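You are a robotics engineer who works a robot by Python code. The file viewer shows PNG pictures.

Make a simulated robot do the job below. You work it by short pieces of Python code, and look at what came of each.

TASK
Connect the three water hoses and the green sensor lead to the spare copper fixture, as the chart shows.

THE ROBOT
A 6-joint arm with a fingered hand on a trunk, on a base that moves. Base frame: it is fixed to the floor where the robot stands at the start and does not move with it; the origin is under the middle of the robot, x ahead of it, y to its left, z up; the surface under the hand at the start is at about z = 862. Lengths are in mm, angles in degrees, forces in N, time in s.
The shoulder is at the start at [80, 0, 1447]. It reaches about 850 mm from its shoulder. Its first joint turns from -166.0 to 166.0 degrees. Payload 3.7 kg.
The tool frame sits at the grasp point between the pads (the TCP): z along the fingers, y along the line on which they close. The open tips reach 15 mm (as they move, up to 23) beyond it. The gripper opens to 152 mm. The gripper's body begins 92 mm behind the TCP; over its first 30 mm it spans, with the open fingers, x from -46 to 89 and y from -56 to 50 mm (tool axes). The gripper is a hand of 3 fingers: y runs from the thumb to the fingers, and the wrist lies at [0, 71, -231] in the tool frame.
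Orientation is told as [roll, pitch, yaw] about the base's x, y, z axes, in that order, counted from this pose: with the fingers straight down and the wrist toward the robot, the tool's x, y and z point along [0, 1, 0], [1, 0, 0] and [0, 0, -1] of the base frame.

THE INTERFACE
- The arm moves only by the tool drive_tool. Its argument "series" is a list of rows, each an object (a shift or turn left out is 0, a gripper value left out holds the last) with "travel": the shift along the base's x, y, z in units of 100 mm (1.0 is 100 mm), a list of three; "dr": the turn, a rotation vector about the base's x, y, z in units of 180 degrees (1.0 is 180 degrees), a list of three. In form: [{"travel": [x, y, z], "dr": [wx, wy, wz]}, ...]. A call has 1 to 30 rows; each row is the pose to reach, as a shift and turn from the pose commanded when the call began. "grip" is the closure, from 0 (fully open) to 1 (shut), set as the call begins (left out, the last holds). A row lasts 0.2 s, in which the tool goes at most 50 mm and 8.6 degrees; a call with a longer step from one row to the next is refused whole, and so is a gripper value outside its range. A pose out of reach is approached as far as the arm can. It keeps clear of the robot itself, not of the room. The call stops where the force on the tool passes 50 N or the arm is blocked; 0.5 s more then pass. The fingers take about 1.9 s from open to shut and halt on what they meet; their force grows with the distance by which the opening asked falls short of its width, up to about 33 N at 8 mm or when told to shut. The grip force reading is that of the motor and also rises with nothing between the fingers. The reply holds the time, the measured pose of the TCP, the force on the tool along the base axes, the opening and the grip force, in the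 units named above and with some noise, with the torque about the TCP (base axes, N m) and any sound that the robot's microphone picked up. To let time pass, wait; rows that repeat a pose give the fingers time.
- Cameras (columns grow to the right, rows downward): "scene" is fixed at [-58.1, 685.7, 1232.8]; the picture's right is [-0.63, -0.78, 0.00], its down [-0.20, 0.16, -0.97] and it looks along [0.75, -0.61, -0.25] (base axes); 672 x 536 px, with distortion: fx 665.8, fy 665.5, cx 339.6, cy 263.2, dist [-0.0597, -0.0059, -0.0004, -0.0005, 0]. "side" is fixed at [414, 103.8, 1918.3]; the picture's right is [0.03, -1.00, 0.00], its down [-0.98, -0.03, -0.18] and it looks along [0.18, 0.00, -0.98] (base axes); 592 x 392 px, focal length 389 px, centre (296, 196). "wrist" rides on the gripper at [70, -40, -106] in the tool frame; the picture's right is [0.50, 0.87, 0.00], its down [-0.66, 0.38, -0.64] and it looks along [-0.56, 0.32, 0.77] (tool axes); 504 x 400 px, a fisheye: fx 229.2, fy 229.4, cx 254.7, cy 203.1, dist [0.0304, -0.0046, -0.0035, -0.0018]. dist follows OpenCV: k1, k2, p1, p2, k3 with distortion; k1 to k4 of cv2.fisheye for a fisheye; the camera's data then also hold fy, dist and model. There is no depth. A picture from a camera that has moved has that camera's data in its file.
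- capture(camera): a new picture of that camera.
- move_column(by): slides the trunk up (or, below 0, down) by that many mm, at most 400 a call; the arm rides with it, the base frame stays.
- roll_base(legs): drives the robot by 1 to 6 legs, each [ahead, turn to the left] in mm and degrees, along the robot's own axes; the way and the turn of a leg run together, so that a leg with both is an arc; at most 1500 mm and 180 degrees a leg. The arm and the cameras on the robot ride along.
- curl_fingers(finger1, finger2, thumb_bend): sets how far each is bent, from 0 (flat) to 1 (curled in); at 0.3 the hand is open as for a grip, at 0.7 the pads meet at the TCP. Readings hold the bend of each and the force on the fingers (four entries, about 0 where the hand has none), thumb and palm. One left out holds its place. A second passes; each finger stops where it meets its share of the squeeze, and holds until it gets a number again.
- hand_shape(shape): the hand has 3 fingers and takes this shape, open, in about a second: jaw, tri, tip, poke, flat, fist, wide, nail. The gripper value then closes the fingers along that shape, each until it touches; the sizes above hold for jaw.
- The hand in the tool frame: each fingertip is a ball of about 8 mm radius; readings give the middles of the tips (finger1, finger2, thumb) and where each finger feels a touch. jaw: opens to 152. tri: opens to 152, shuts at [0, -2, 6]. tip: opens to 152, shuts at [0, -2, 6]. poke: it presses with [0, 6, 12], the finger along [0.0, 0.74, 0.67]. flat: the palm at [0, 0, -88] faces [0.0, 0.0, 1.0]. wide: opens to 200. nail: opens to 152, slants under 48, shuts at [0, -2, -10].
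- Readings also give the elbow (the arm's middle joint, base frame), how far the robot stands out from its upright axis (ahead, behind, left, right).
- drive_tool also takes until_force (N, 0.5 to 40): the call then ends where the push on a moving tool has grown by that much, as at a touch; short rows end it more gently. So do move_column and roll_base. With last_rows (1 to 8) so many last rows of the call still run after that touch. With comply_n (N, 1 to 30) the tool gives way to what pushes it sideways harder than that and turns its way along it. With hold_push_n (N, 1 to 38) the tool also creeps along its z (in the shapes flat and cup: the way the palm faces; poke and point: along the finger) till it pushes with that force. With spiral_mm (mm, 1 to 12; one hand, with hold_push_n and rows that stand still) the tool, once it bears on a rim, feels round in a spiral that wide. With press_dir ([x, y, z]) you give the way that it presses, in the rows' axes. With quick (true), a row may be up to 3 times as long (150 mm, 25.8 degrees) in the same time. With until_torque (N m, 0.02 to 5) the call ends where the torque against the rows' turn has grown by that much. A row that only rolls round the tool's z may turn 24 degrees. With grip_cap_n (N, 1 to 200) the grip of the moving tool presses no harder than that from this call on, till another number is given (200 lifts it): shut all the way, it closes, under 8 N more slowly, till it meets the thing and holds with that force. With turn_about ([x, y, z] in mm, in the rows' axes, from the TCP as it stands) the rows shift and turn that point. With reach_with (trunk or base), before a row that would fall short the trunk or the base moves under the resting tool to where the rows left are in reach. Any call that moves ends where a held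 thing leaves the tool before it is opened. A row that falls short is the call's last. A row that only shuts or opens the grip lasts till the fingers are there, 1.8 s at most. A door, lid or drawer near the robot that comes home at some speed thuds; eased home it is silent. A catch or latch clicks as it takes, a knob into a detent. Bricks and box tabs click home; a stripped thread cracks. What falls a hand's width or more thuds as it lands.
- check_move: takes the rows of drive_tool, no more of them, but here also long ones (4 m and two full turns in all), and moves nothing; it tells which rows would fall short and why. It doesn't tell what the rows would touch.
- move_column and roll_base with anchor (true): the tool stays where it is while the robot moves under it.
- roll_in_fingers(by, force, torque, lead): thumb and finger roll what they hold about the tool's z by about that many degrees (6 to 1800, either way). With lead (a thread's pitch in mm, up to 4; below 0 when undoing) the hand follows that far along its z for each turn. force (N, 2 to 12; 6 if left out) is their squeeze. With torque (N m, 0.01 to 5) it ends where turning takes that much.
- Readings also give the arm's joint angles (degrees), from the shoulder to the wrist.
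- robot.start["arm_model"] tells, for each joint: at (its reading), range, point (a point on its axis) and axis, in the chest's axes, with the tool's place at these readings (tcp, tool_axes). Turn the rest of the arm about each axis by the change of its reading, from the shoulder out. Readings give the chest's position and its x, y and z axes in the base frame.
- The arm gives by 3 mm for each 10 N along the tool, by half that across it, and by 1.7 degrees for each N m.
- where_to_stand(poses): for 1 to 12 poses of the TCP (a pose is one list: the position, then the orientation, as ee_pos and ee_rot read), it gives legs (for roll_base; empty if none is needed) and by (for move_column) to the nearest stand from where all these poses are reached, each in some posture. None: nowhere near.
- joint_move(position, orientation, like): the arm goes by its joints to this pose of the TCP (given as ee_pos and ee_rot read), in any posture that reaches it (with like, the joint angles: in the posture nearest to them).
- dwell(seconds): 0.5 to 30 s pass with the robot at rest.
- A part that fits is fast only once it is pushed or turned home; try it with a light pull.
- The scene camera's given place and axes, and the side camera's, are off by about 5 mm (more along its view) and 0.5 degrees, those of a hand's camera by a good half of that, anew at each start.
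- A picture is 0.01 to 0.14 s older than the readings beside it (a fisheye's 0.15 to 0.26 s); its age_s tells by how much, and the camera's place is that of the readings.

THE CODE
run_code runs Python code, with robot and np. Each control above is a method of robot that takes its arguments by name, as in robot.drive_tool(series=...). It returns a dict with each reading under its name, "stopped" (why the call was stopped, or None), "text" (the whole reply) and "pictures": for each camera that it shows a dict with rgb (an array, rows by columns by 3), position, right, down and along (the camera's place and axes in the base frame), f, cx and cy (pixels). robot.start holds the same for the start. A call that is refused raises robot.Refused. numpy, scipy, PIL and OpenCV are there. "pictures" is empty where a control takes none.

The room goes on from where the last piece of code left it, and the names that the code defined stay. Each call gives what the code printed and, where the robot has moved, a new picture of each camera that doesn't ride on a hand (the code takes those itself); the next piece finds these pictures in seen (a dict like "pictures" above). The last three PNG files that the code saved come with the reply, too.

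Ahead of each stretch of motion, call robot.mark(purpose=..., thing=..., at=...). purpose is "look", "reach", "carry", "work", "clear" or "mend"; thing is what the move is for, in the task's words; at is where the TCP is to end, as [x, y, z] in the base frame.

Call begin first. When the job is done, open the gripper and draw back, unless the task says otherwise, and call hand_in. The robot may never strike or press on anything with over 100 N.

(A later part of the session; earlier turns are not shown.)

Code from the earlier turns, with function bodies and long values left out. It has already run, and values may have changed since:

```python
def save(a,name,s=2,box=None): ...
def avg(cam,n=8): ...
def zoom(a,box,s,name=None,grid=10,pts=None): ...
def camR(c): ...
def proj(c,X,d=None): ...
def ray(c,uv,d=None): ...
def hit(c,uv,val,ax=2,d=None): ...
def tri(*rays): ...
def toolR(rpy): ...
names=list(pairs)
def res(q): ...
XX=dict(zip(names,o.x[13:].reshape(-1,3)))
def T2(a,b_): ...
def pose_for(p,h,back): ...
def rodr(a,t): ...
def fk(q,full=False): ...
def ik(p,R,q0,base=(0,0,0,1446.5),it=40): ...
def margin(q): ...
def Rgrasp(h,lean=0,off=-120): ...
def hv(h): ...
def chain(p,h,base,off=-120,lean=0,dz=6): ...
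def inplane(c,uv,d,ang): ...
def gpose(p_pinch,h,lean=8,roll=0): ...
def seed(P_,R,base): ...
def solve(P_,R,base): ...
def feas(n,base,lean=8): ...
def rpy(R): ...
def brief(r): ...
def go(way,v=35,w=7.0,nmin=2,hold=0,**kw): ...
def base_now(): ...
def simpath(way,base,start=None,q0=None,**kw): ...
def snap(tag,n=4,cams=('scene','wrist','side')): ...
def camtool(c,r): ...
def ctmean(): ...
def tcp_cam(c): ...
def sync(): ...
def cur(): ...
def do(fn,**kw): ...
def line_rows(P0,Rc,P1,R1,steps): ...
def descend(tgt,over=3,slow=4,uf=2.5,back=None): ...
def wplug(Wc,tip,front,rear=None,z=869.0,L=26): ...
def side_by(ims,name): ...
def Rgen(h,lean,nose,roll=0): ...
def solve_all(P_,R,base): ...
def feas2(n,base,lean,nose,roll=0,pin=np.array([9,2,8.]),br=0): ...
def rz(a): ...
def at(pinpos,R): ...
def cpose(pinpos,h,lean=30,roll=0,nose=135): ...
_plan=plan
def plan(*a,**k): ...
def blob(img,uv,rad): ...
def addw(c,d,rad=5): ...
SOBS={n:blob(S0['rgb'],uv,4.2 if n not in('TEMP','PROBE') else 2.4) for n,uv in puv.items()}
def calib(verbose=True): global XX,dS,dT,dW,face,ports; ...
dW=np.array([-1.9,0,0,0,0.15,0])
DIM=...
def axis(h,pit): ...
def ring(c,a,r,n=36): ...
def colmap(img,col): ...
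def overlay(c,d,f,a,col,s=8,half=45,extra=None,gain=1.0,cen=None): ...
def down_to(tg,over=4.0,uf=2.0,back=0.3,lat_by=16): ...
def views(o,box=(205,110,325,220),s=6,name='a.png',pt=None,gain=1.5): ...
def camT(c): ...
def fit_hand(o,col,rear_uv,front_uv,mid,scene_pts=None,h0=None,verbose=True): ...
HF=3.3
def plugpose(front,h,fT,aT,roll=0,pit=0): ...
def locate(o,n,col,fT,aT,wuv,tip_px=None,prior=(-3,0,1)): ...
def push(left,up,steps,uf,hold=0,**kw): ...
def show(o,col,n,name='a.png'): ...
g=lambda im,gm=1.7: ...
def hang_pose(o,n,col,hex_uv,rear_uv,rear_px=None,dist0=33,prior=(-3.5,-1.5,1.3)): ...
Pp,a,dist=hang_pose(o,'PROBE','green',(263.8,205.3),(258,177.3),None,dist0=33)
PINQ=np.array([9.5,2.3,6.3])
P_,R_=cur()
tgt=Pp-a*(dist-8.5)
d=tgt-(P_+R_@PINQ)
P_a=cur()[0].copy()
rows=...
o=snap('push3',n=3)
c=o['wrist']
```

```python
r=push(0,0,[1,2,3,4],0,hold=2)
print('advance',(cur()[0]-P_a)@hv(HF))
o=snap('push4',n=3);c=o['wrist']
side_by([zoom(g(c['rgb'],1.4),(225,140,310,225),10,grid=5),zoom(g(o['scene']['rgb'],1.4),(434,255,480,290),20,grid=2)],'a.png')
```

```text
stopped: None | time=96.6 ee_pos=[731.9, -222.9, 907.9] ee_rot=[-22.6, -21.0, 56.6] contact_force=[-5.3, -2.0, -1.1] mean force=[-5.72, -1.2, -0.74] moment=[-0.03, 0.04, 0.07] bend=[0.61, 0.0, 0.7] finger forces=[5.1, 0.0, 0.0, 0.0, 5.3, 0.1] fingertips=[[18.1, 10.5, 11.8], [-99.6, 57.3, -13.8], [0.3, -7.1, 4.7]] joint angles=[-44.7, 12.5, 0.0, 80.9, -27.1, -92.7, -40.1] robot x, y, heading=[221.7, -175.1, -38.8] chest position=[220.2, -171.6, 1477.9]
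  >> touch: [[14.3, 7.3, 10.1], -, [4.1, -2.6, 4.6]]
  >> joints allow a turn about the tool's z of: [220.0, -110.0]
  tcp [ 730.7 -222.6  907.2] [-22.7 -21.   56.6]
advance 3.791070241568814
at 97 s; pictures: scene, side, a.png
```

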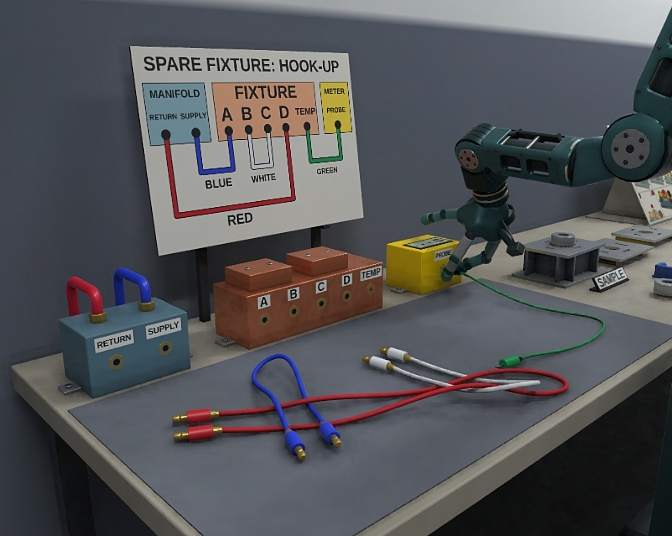

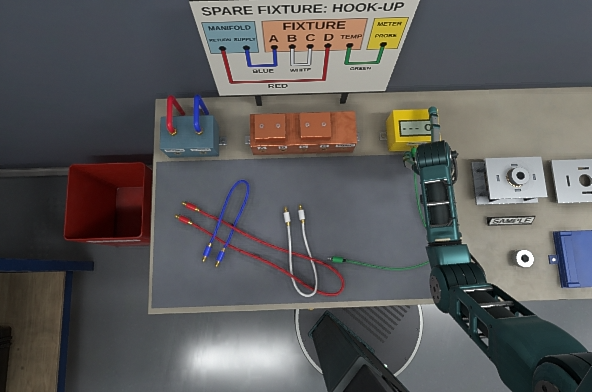

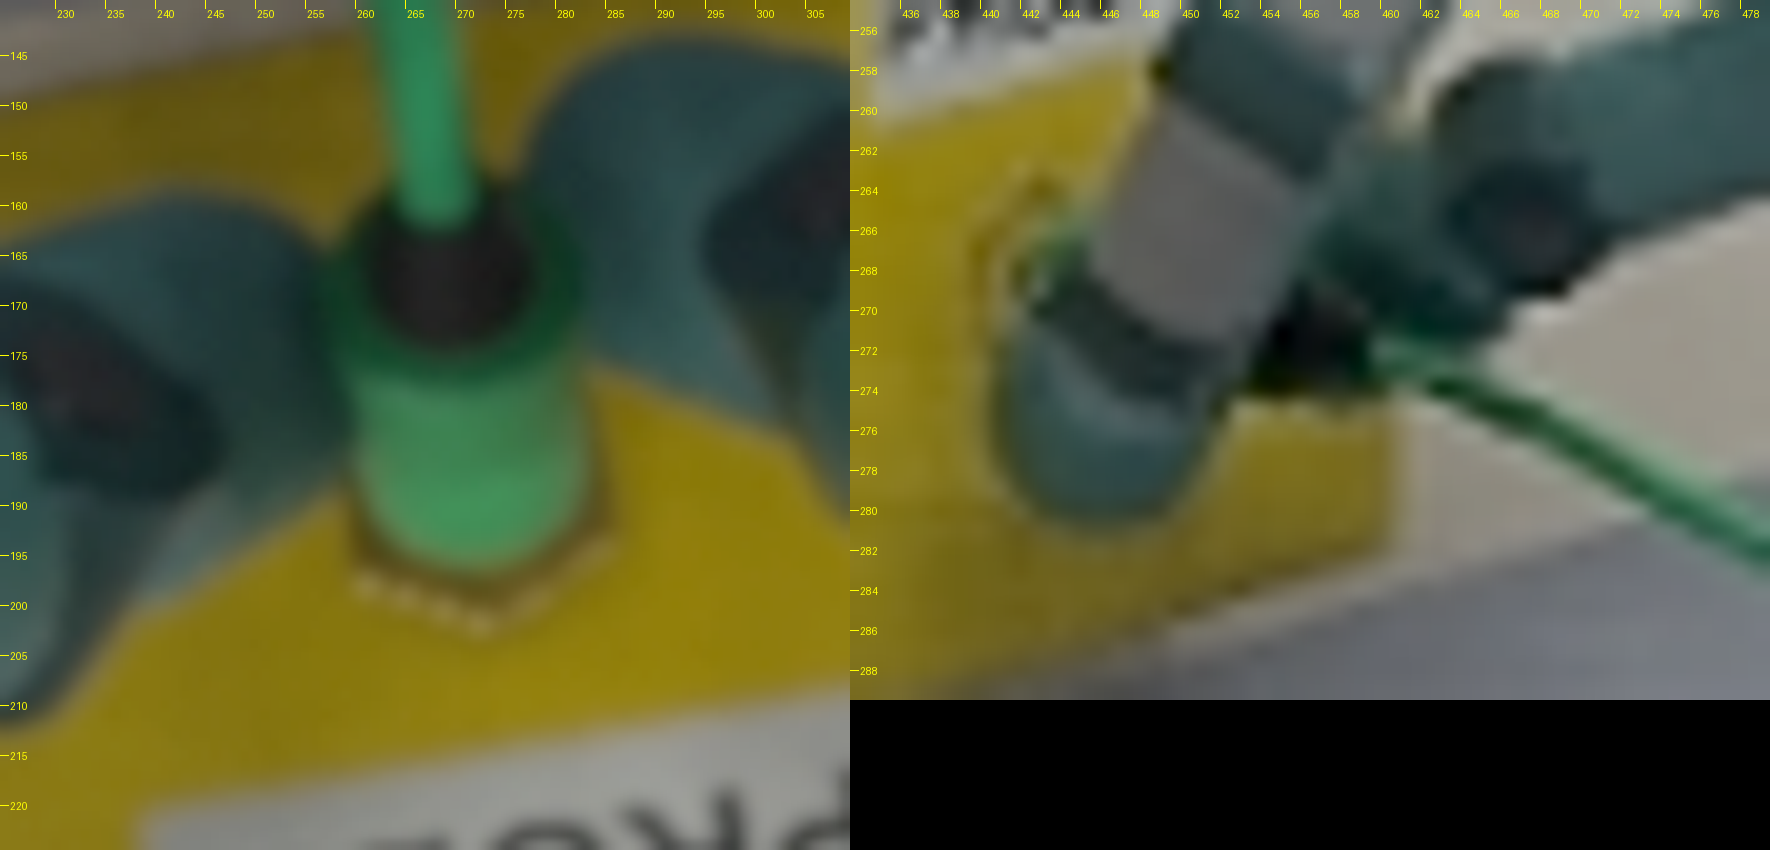

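```python
r=push(-0.3,0,[1,2,3,4,5,6,7],4.0)
print('advance',(cur()[0]-P_a)@hv(HF))
o=snap('push5',n=3);c=o['wrist']
side_by([zoom(g(c['rgb'],1.4),(225,140,310,225),10,grid=5),zoom(g(o['scene']['rgb'],1.4),(434,255,480,290),20,grid=2)],'a.png')
```

```text
stopped: None | time=98.2 ee_pos=[737.2, -222.0, 907.2] ee_rot=[-22.6, -20.9, 56.6] contact_force=[-5.2, -0.8, -1.9] moment=[-0.01, 0.03, 0.07] bend=[0.61, 0.0, 0.7] finger forces=[4.8, 0.0, 0.1, 0.1, 4.4, 0.1] fingertips=[[16.6, 9.4, 11.3], [-99.6, 57.3, -13.8], [0.3, -7.1, 4.7]] joint angles=[-44.6, 13.7, 0.0, 78.8, -27.1, -92.0, -39.9] robot x, y, heading=[221.7, -175.1, -38.8] chest position=[220.4, -171.3, 1477.9]
  >> touch: [[12.9, 8.4, 8.1], -, [4.0, -1.9, 5.1]]
  >> joints allow a turn about the tool's z of: [220.0, -110.0]
  tcp [ 737.2 -224.3  908.2] [-22.6 -20.9  56.6]
advance 10.233730140891467
at 98 s; pictures: scene, side, a.png
```

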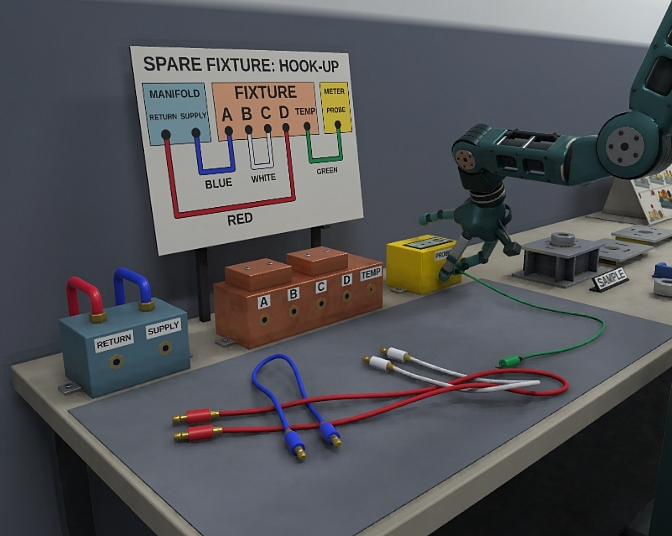

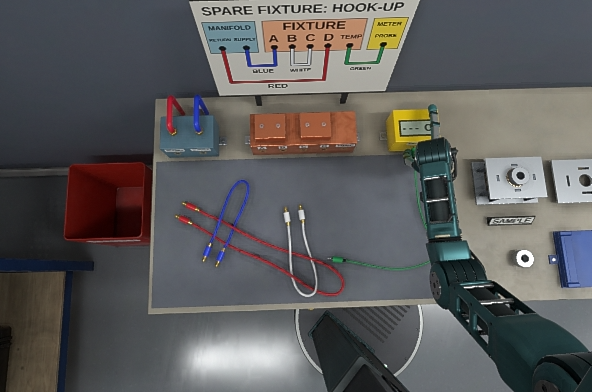

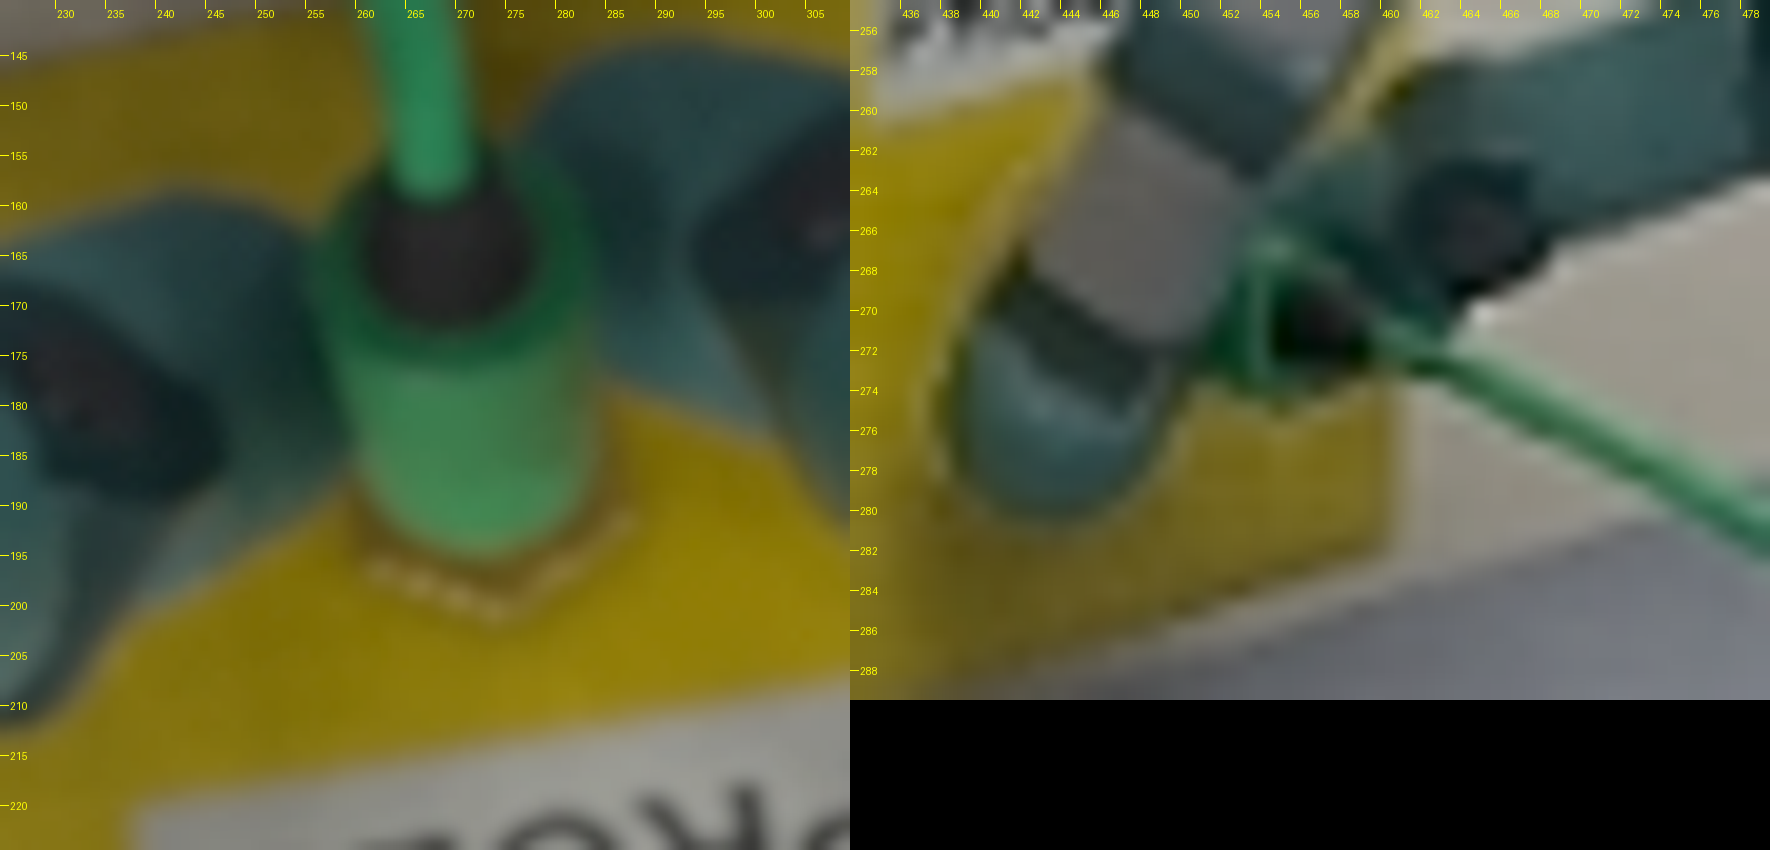

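```python
import inspect
o=snap('resume',4)
print(o.keys())
print(cur())
print(DIM,XX,SOBS)
views(o,name='v0.png')
```

```text
dict_keys(['tag', 'r', 'scene', 'wrist', 'side'])
(array([ 737.2, -224.3,  908.2]), array([[-0.7,  0.5,  0.5],
       [ 0.6,  0.8,  0.1],
       [-0.4,  0.4, -0.9]]))
{'green': {'r': 7.2, 'L': 26, 'n': 13.5, 'nr': 1.75}, 'white': {'r': 8.3, 'L': 26, 'n': 16, 'nr': 4.5}, 'red': {'r': 8.3, 'L': 26, 'n': 16, 'nr': 4.5}, 'blue': {'r': 8.3, 'L': 26, 'n': 16, 'nr': 4.5}} {'m_tfl': array([711.5, 456.7, 940.1]), 'm_tfr': array([719.5, 319.2, 940.3]), 'm_tbl': array([799.6, 462. , 940.4]), 'm_tbr': array([807.2, 324.6, 941.2]), 'm_bfl': array([711.1, 456.6, 860.4]), 'm_bfr': array([719.3, 319.5, 860.5]), 'f_tfl': array([725. , 223.4, 939.6]), 'f_tfr': array([742. , -54.7, 940.8]), 'f_tbl': array([813.3, 228.7, 940.6]), 'f_bfl': array([725.1, 223.5, 860.3]), 'f_bfr': array([742. , -54.8, 860.7]), 's1': array([771.2, 193.5, 968.3]), 's2': array([772.9, 152.5, 968.6]), 's3': array([777.4,  77.8, 968.3]), 's4': array([780.2,  35.8, 967.6]), 'y_tfl': array([ 747.8, -155.3,  940.7]), 'y_tfr': array([ 754.7, -272.7,  941. ]), 'y_tbl': array([ 835.3, -149. ,  941.3]), 'y_tbr': array([ 842.1, -267.7,  941.9]), 'y_bfl': array([ 747.6, -156. ,  860.7]), 'mat_fr': array([ 746.8, -323.5,  860.8]), 'mat_fl': array([697.6, 491.3, 860.9]), 'R1t': array([584. , 409.9, 870.4]), 'R1f': array([577.5, 395.4, 870.6]), 'R1b': array([567.7, 371.5, 870.6]), 'R1e': array([563.8, 361.9, 869.4]), 'R2t': array([548.3, 425.8, 869.1]), 'R2f': array([541.8, 411.4, 869.3]), 'R2b': array([532. , 387.5, 870. ]), 'R2e': array([527.9, 378. , 869.4]), 'B1t': array([428.2, 341.9, 869.6]), 'B1f': array([443.1, 336.6, 869. ]), 'B1e': array([479.1, 325.7, 872.6]), 'B2t': array([416.3, 305.7, 875.9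]), 'B2f': array([430.4, 300. , 874.6]), 'B2e': array([466.2, 288.3, 873.3]), 'W1t': array([580.9, 130.1, 869.3]), 'W1b': array([539.1, 121.9, 870. ]), 'W1e': array([529.9, 121.2, 870.3]), 'W2t': array([587.9,  90.6, 869. ]), 'W2b': array([546.4,  82.8, 869.4]), 'W2e': array([537.3,  82. , 869.7]), 'G1t': array([484.4,  11.4, 870.1]), 'G1f': array([483.6,  -1.3, 869.4]), 'G1e': array([479.9, -38.3, 869.1]), 'G2t': array([445. ,  15. , 869.8]), 'G2f': array([443.9,   1.7, 869.5]), 'G2e': array([440.2, -35.3, 869. ])} {'RET': array([116.1, 361.6]), 'SUP': array([165.1, 347.7]), 'A': array([264.2, 319.4]), 'B': array([293.7, 311. ]), 'C': array([321.1, 303.1]), 'D': array([346.7, 295.9]), 'TEMP': array([370.5, 288.9]), 'PROBE': array([442.5, 268.4])}
at 98 s; pictures: v0.png
```

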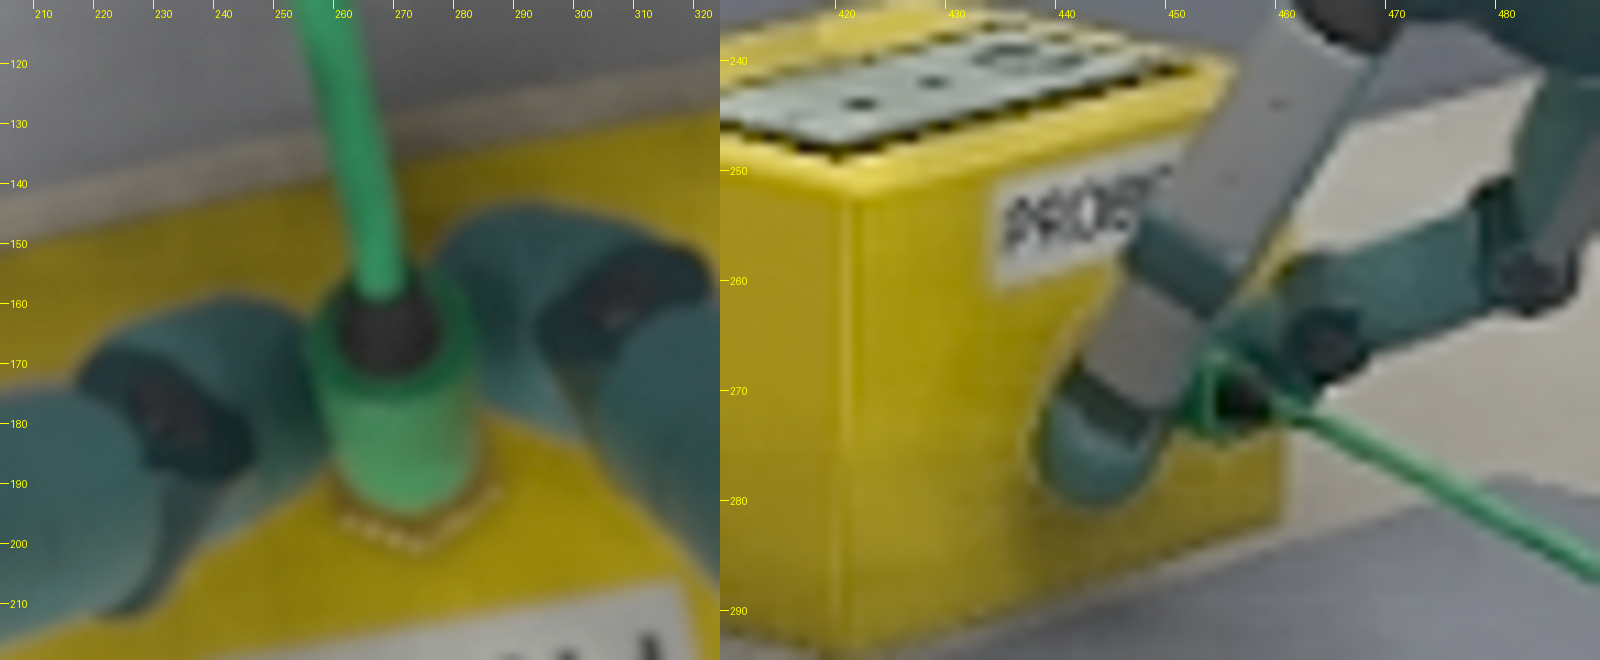

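```python
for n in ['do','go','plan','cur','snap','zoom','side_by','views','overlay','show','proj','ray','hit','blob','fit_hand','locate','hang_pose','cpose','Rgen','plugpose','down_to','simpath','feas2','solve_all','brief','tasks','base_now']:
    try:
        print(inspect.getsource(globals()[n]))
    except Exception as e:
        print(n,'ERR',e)
from PIL import Image
Image.fromarray(o['scene']['rgb'].astype(np.uint8)).resize((1344,1072)).save('s.png')
Image.fromarray(o['side']['rgb'].astype(np.uint8)).resize((1184,784)).save('t.png')
Image.fromarray(o['wrist']['rgb'].astype(np.uint8)).resize((1008,800)).save('w.png')
print(o['r']['text'] if isinstance(o['r'],dict) else o['r'])
```

```text
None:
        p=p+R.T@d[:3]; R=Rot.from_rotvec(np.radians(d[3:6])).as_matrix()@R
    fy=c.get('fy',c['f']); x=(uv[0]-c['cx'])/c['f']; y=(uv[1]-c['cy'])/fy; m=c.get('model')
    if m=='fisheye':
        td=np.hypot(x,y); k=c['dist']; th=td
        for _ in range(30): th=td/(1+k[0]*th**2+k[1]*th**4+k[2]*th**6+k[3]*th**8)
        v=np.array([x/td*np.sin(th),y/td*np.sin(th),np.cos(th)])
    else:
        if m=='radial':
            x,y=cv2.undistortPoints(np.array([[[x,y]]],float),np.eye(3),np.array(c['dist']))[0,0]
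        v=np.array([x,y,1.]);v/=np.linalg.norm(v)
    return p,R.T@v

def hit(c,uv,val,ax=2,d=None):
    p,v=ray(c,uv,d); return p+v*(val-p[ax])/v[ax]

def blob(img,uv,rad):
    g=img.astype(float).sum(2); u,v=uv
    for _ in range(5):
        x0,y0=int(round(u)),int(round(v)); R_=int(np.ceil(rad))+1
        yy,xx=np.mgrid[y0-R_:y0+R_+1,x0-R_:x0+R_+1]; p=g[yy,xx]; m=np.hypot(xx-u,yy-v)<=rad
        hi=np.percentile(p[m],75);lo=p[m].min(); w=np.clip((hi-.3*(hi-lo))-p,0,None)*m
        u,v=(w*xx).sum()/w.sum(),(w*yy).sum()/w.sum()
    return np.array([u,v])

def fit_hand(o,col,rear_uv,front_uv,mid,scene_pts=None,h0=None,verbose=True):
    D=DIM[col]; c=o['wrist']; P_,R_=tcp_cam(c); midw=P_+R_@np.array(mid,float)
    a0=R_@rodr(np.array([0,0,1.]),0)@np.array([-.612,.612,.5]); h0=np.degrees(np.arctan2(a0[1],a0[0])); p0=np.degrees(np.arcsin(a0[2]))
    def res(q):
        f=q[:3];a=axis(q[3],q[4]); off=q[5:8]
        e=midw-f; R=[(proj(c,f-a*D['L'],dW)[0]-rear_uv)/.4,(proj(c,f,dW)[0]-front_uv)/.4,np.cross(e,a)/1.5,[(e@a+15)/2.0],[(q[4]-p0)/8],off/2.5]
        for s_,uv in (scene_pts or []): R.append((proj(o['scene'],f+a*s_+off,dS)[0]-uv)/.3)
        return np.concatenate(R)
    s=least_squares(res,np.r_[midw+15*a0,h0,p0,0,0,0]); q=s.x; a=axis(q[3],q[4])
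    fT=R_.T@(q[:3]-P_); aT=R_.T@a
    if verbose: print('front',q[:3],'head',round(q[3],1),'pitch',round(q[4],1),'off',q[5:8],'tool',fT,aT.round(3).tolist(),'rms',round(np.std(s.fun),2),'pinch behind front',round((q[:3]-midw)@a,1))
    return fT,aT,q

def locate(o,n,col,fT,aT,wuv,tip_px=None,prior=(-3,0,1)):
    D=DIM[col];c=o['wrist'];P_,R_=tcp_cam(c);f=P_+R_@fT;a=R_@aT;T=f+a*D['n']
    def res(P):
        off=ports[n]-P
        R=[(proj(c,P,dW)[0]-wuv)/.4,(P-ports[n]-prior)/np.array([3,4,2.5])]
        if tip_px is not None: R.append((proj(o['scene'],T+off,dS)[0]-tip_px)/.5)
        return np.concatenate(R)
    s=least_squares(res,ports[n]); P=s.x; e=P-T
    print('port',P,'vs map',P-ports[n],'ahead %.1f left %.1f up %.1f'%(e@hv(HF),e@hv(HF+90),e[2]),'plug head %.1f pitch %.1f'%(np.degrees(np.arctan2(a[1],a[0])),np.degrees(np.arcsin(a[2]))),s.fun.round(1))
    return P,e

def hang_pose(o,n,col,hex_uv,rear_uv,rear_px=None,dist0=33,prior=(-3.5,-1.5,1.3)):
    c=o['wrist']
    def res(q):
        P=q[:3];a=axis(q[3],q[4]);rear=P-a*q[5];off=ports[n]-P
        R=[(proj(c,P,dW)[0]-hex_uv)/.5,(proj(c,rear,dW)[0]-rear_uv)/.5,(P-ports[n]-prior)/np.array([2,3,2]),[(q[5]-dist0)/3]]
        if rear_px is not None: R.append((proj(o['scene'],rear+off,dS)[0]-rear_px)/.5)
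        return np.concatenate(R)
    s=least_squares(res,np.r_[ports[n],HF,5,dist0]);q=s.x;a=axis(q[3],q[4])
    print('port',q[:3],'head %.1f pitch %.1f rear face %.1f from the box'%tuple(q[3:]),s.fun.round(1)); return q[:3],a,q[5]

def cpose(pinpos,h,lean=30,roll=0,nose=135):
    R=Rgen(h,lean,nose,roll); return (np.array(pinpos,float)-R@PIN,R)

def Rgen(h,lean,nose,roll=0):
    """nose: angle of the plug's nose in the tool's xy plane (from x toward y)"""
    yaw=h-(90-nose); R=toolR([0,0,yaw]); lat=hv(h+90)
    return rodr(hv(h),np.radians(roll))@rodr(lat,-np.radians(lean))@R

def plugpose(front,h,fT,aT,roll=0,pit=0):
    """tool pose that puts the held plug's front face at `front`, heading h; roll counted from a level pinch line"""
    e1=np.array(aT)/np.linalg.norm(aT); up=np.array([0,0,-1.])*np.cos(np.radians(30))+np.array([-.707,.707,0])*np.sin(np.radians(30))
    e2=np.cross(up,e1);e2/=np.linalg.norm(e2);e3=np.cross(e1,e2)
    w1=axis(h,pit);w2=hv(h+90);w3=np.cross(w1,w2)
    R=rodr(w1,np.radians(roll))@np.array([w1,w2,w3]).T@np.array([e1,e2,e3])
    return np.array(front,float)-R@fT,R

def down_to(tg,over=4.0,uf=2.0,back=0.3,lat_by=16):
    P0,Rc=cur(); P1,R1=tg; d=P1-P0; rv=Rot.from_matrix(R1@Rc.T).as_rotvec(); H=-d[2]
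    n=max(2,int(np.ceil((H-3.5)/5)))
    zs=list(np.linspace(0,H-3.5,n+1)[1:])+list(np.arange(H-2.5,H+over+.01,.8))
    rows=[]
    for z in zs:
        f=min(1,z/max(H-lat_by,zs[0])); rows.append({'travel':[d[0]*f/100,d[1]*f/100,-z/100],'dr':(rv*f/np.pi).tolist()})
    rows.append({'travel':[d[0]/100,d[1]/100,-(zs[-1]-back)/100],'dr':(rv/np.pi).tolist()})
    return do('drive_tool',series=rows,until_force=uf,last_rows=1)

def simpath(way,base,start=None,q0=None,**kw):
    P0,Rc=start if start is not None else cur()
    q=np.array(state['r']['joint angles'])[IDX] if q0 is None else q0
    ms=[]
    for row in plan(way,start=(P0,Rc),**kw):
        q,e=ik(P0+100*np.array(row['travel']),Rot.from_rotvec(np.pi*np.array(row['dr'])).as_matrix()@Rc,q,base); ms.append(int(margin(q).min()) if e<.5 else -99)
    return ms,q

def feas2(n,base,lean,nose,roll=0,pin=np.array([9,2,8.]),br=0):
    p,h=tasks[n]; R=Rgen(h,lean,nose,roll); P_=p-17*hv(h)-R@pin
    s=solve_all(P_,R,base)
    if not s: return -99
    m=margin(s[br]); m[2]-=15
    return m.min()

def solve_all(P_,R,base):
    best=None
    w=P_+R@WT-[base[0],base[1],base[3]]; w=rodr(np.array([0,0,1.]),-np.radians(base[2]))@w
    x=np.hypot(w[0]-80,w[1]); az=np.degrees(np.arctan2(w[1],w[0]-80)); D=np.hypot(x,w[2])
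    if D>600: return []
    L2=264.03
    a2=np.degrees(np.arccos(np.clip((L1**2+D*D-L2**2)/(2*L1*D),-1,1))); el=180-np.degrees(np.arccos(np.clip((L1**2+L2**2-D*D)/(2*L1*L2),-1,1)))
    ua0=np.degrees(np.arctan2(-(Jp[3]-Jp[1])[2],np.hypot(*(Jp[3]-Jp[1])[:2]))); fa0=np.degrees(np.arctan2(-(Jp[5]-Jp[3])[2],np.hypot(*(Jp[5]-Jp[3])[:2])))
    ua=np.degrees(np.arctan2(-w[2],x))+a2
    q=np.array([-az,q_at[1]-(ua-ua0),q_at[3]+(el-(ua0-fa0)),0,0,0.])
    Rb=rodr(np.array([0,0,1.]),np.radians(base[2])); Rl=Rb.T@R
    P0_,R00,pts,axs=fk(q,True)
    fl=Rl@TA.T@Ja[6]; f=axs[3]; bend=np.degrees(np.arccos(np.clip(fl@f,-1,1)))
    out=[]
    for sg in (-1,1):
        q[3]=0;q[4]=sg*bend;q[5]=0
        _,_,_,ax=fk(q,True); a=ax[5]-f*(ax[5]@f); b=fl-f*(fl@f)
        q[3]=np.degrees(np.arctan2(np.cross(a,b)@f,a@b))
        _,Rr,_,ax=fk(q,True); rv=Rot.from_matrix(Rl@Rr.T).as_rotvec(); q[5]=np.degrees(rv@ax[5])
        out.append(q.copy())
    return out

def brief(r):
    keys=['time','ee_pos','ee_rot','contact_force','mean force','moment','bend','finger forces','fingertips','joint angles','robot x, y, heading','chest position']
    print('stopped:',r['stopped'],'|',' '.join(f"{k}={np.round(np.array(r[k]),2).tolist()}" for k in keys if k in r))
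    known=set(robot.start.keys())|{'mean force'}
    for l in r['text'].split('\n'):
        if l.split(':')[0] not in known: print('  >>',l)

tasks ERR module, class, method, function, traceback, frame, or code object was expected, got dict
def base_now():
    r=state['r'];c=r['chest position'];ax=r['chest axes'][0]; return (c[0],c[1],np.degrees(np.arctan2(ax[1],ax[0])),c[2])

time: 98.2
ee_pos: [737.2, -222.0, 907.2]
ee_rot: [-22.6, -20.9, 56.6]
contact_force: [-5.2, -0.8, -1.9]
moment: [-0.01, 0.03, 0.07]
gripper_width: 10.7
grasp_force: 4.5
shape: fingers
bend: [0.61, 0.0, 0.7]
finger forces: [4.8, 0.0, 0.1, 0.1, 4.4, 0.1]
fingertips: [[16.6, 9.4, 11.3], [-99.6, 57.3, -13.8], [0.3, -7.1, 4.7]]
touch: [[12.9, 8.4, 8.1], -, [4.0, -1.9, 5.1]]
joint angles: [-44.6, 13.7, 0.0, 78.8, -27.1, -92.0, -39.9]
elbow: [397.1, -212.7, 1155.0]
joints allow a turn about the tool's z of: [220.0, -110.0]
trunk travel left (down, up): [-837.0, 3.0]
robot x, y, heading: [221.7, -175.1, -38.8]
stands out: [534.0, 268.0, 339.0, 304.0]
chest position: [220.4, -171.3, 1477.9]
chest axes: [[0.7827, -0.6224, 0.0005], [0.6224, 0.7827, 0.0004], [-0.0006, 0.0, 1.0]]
at 98 s; pictures: s.png, t.png, w.png
```

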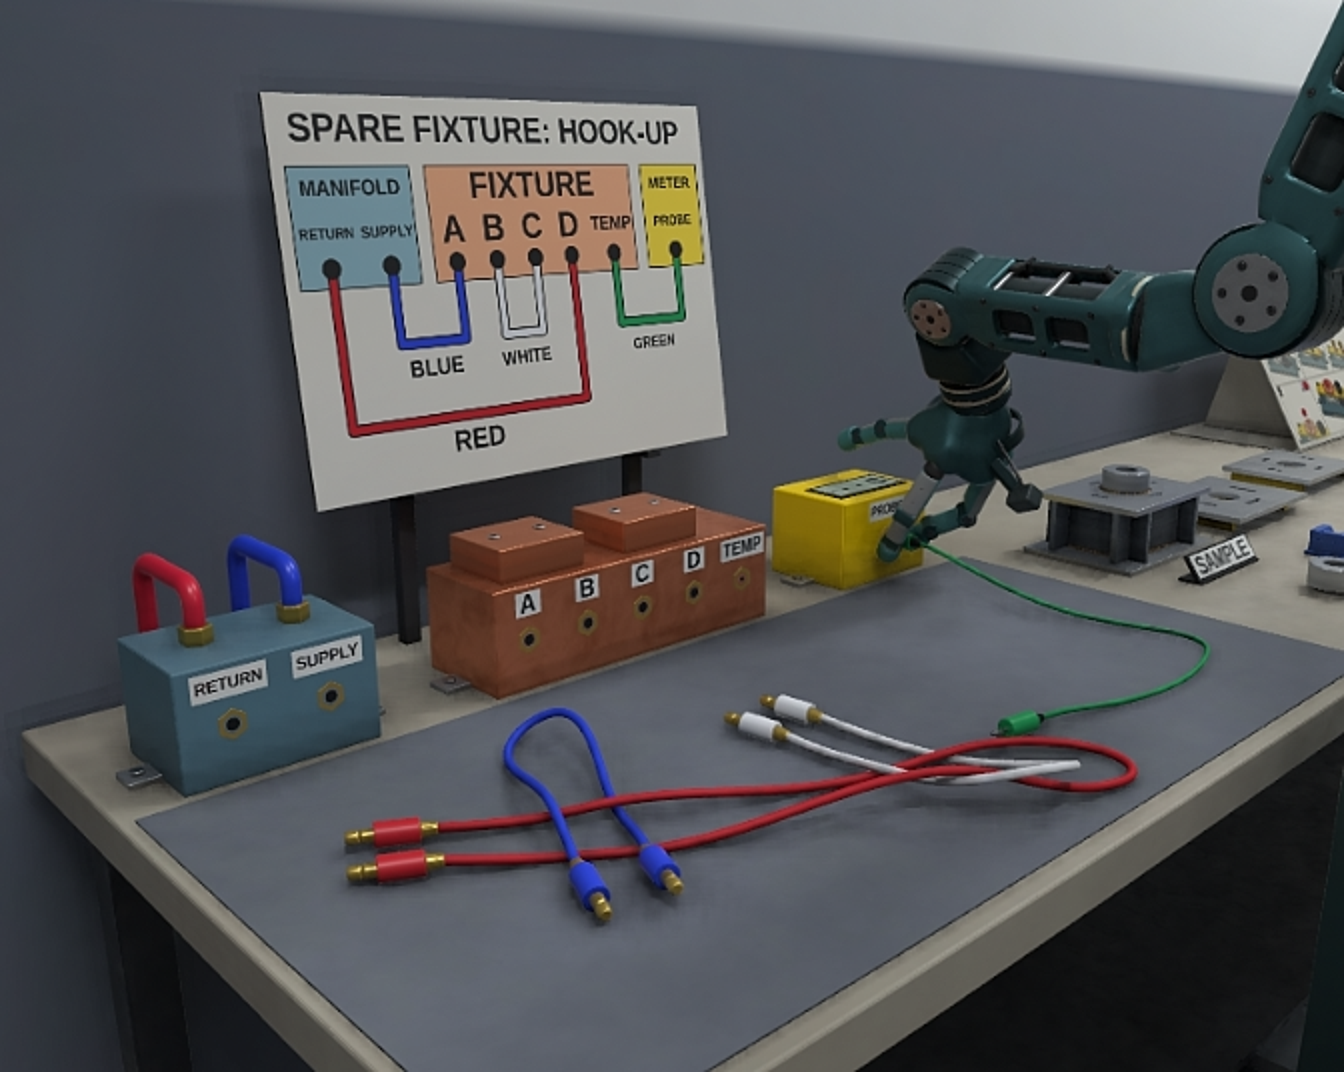

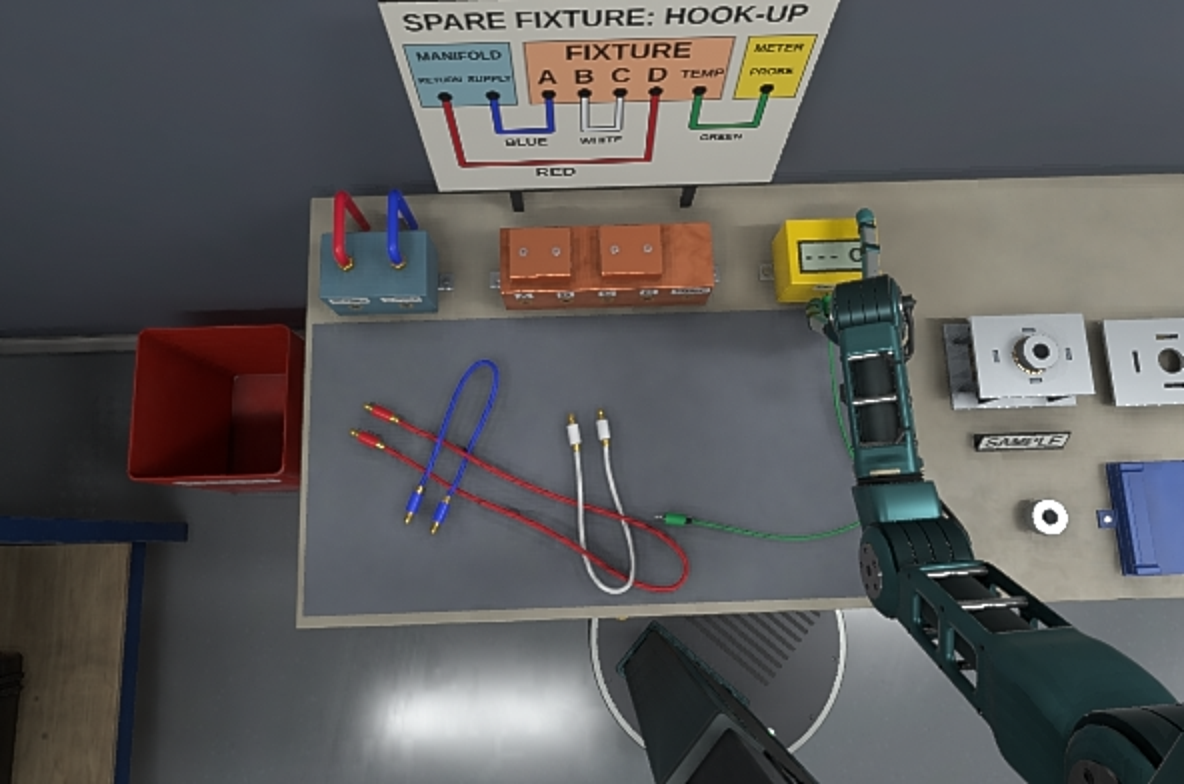

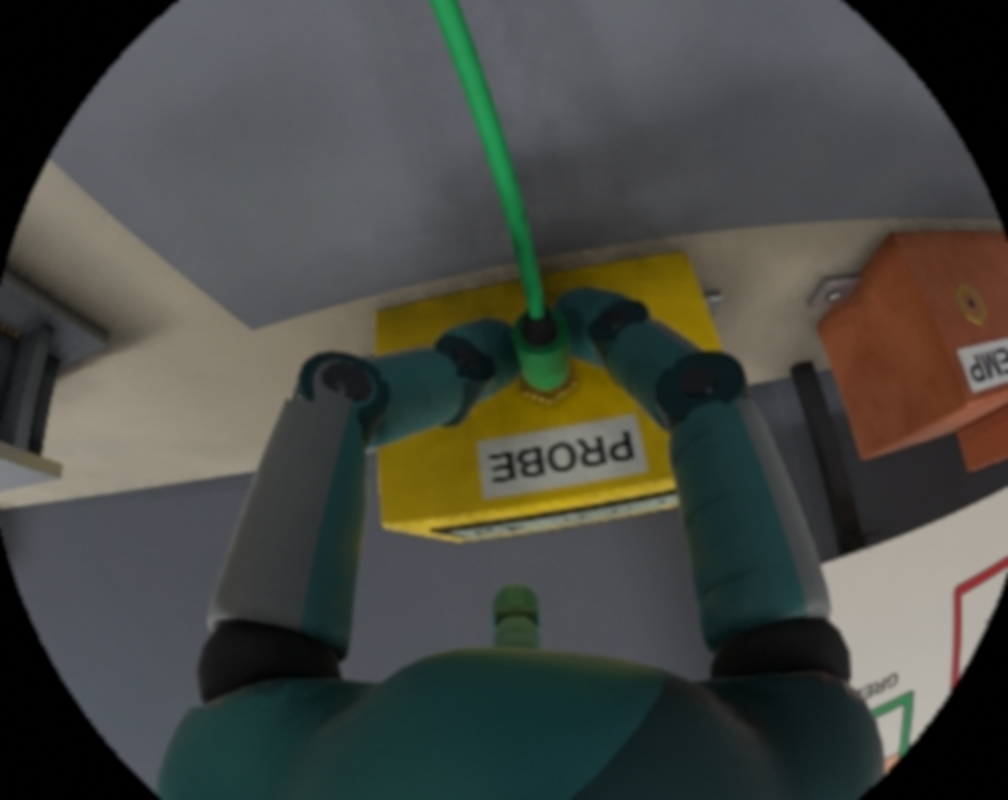

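```python
P,a,dd=hang_pose(o,'PROBE','green',np.array([272.5,185.5]),np.array([269.6,165.0]),np.array([455.5,270.5]),dist0=29)
P0,R0=cur()
rear=P-a*dd
print('rear tool',R0.T@(rear-P0),'a tool',R0.T@a)
im=overlay(o['wrist'],dW,rear+a*26,a,'green',s=10,half=35)
side_by([im],'a.png')
```

```text
port [ 749.6 -215.8  901. ] head 1.7 pitch -3.1 rear face 30.6 from the box [ 0.1  0.1 -0.1 -0.1  0.3 -0.1  0.5  0.5 -0.4 -0.4]
rear tool [19.3 -5.4 -3.9] a tool [-0.7  0.5  0.6]
at 98 s; pictures: a.png
```

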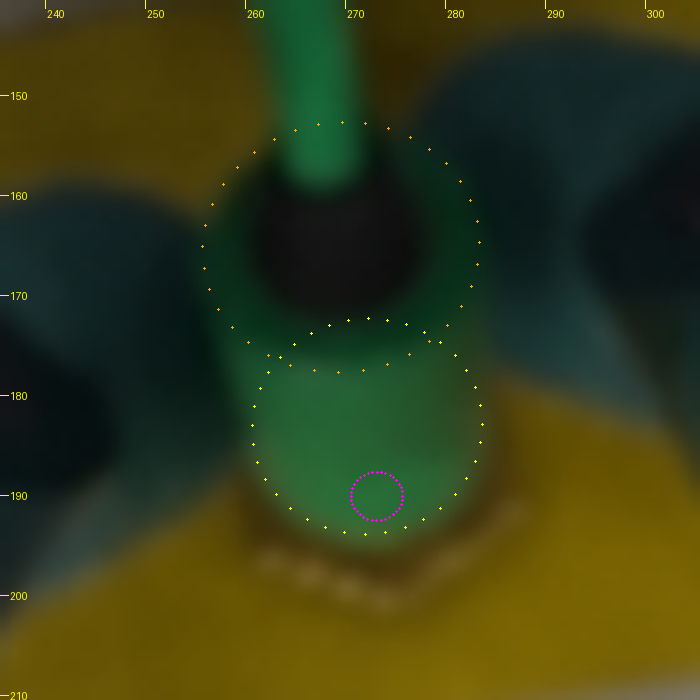

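```python
PINB=np.array([5.9,-0.3,5.5])
Rw=Rgen(HF,30,135,0)
tgt=P-hv(HF)*(dd+9.0)+np.array([0,0,-1.0])
Pt=tgt-Rw@PINB
print(Pt,Pt-P0,rpy(Rw),rpy(R0))
robot.mark(purpose='work',thing='green sensor lead, plug in PROBE',at=Pt.tolist())
r=do('curl_fingers',finger1=0.585,thumb_bend=0.64)
r=go([(Pt,Rw)],v=8,w=3)
o=snap('behind',6)
views(o,name='a.png',pt=P-hv(HF)*20)
```

```text
[ 709.9 -219.7  907.9] [-27.3   4.6  -0.3] [-22.2 -20.7  52.4] [0. 0. 0.]
stopped: None | time=99.2 ee_pos=[741.3, -222.9, 906.7] ee_rot=[-22.9, -21.2, 56.6] contact_force=[-0.2, -0.3, 0.0] mean force=[-1.14, -0.01, -0.56] moment=[-0.01, -0.02, 0.04] bend=[0.58, 0.0, 0.64] finger forces=[0.0, 0.0, 0.0, 0.0, 0.0, 0.1] fingertips=[[26.9, 14.3, 7.3], [-99.6, 57.3, -13.8], [-0.2, -19.2, 5.7]] joint angles=[-44.6, 14.0, 0.0, 78.7, -27.1, -91.7, -39.7] robot x, y, heading=[221.7, -175.1, -38.8] chest position=[219.9, -173.3, 1476.9]
  tcp [ 740.7 -223.1  908.7] [-0.  -0.9  0.7]
stopped: None | time=103.7 ee_pos=[711.0, -220.6, 908.4] ee_rot=[-52.3, -12.8, 112.7] contact_force=[0.0, -0.4, 0.6] moment=[-0.01, 0.04, 0.0] bend=[0.58, 0.0, 0.64] finger forces=[0.0, 0.0, 0.0, 0.1, 0.0, 0.0] fingertips=[[26.3, 15.1, 7.2], [-99.6, 57.3, -13.8], [-0.2, -19.2, 5.7]] joint angles=[-30.8, -7.0, 0.0, 88.8, -16.7, -30.1, -84.6] robot x, y, heading=[221.7, -175.1, -38.8] chest position=[220.0, -173.3, 1476.9]
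  >> joints allow a turn about the tool's z of: [320.0, -20.0]
  tcp [ 709.  -220.3  908. ] [-22.5 -20.8  53.1]
at 104 s; pictures: scene, side, a.png
```

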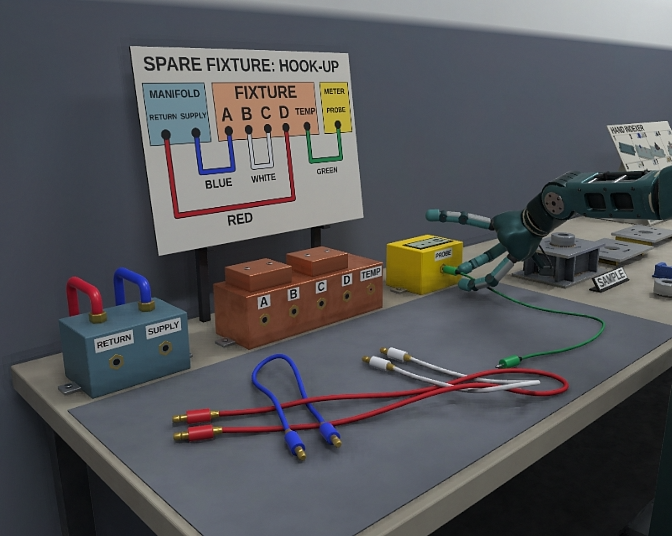

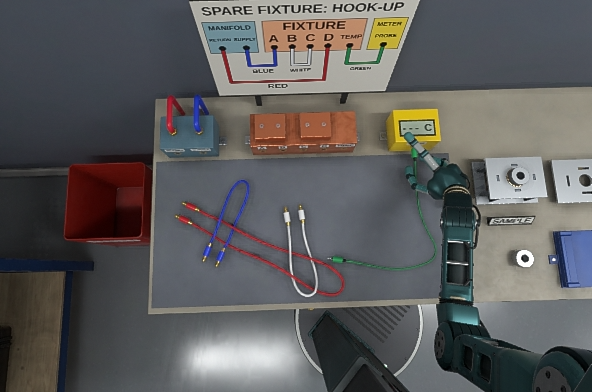

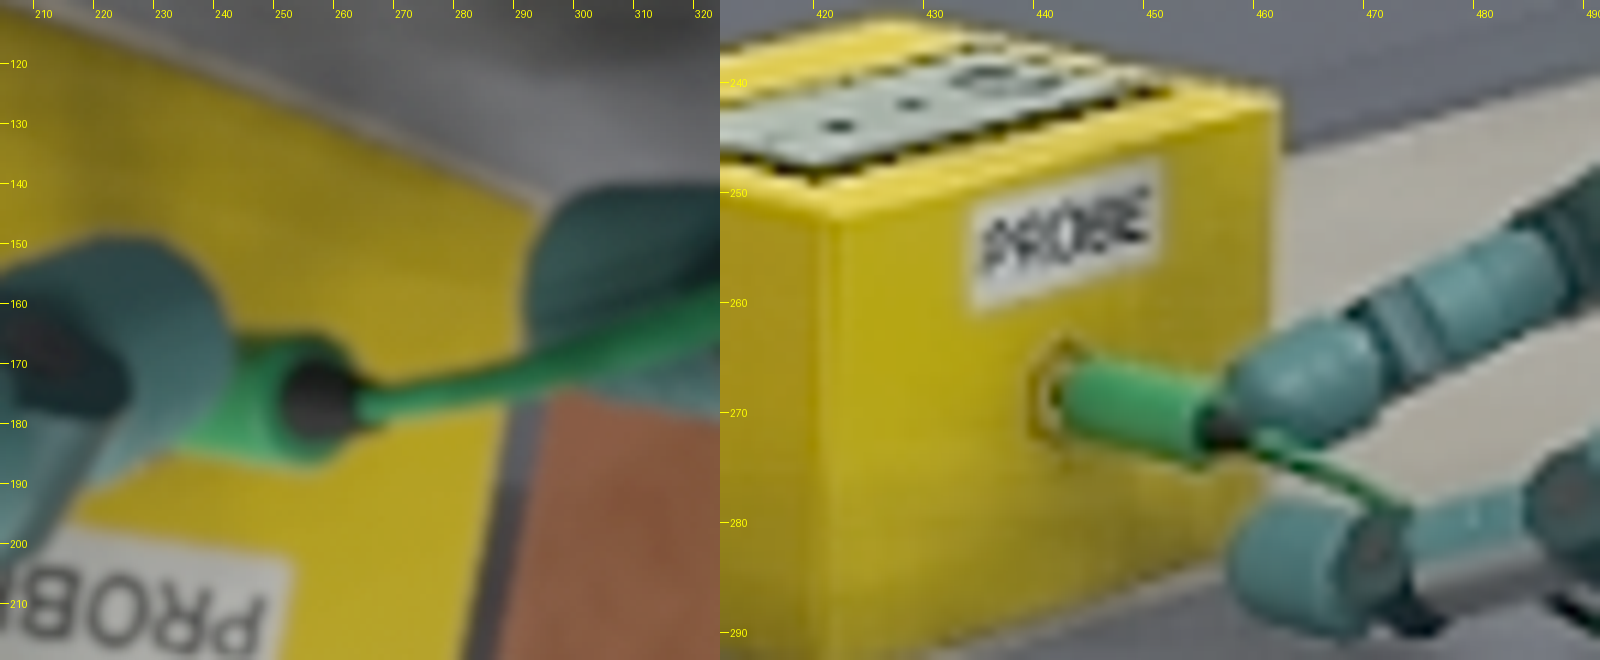

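```python
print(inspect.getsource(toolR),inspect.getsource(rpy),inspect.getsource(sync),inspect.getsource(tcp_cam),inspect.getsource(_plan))
import types
used=set()
for k,v in list(globals().items()):
    if isinstance(v,types.FunctionType) and v.__module__==do.__module__:
        def names(c):
            s=set(c.co_names)
            for cc in c.co_consts:
                if isinstance(cc,types.CodeType): s|=names(cc)
            return s
        used|={x for x in names(v.__code__) if x in globals() and not isinstance(globals()[x],(types.FunctionType,types.ModuleType))}
print(sorted(used))
R0=np.array([[0,1,0],[1,0,0],[0,0,-1.]])
Pc,Rc_=sync(); print(Pc,rpy(Rc_))
Rw=Rgen(HF,30,135,0); print(rpy(Rw))
Pt=tgt-Rw@PINB; print(Pt)
print(simpath([(Pt,Rw)],base_now(),v=8,w=6))
```

```text
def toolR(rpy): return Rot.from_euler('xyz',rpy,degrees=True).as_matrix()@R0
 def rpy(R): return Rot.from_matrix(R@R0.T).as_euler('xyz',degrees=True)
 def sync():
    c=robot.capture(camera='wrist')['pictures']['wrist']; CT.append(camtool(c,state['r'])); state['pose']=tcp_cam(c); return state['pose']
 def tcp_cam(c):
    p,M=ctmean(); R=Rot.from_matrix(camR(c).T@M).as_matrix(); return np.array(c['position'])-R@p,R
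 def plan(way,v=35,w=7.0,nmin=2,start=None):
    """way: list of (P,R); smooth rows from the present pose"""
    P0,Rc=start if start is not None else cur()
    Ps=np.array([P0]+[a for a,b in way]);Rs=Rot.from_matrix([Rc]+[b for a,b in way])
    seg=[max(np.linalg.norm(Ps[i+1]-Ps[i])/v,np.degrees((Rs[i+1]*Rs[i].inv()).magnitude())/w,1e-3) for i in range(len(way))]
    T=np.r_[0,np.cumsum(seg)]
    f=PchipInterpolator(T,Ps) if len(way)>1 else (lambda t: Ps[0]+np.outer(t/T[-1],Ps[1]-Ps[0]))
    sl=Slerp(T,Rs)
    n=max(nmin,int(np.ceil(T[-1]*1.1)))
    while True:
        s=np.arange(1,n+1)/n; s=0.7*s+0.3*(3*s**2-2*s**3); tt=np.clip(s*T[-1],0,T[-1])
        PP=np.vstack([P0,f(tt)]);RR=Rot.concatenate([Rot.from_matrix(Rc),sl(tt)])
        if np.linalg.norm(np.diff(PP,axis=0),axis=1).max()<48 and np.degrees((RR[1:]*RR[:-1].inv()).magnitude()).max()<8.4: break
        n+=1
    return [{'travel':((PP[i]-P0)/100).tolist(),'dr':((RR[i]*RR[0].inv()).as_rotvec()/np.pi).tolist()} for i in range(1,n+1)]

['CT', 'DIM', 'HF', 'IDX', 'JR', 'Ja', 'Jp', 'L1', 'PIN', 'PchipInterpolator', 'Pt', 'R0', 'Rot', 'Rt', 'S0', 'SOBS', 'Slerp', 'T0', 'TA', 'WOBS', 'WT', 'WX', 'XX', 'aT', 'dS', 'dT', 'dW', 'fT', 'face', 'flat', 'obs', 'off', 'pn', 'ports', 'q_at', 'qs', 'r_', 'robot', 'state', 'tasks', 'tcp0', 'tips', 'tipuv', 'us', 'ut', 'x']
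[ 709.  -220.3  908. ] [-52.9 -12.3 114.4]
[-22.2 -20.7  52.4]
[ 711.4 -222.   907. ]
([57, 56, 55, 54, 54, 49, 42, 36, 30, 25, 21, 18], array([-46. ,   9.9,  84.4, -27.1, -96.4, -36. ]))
at 104 s; pictures: none, as the robot has not moved
```

```python
robot.mark(purpose='mend',thing='green sensor lead, plug in PROBE',at=Pt.tolist())
r=go([(Pt,Rw)],v=8,w=6.5)
o=snap('behind',6)
views(o,name='a.png',pt=P-hv(HF)*20)
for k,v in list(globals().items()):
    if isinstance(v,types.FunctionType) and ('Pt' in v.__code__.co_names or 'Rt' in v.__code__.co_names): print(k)
```

```text
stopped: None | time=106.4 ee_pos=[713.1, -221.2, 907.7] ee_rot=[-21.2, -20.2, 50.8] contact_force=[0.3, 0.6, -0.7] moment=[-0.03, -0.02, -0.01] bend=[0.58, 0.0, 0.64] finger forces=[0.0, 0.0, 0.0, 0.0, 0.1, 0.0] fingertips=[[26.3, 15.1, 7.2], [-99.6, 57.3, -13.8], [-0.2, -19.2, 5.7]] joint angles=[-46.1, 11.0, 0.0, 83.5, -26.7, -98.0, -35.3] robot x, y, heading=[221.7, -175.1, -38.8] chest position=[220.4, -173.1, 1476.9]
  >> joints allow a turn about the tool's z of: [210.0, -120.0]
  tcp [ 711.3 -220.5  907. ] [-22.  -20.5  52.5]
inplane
at 106 s; pictures: scene, side, a.png
```

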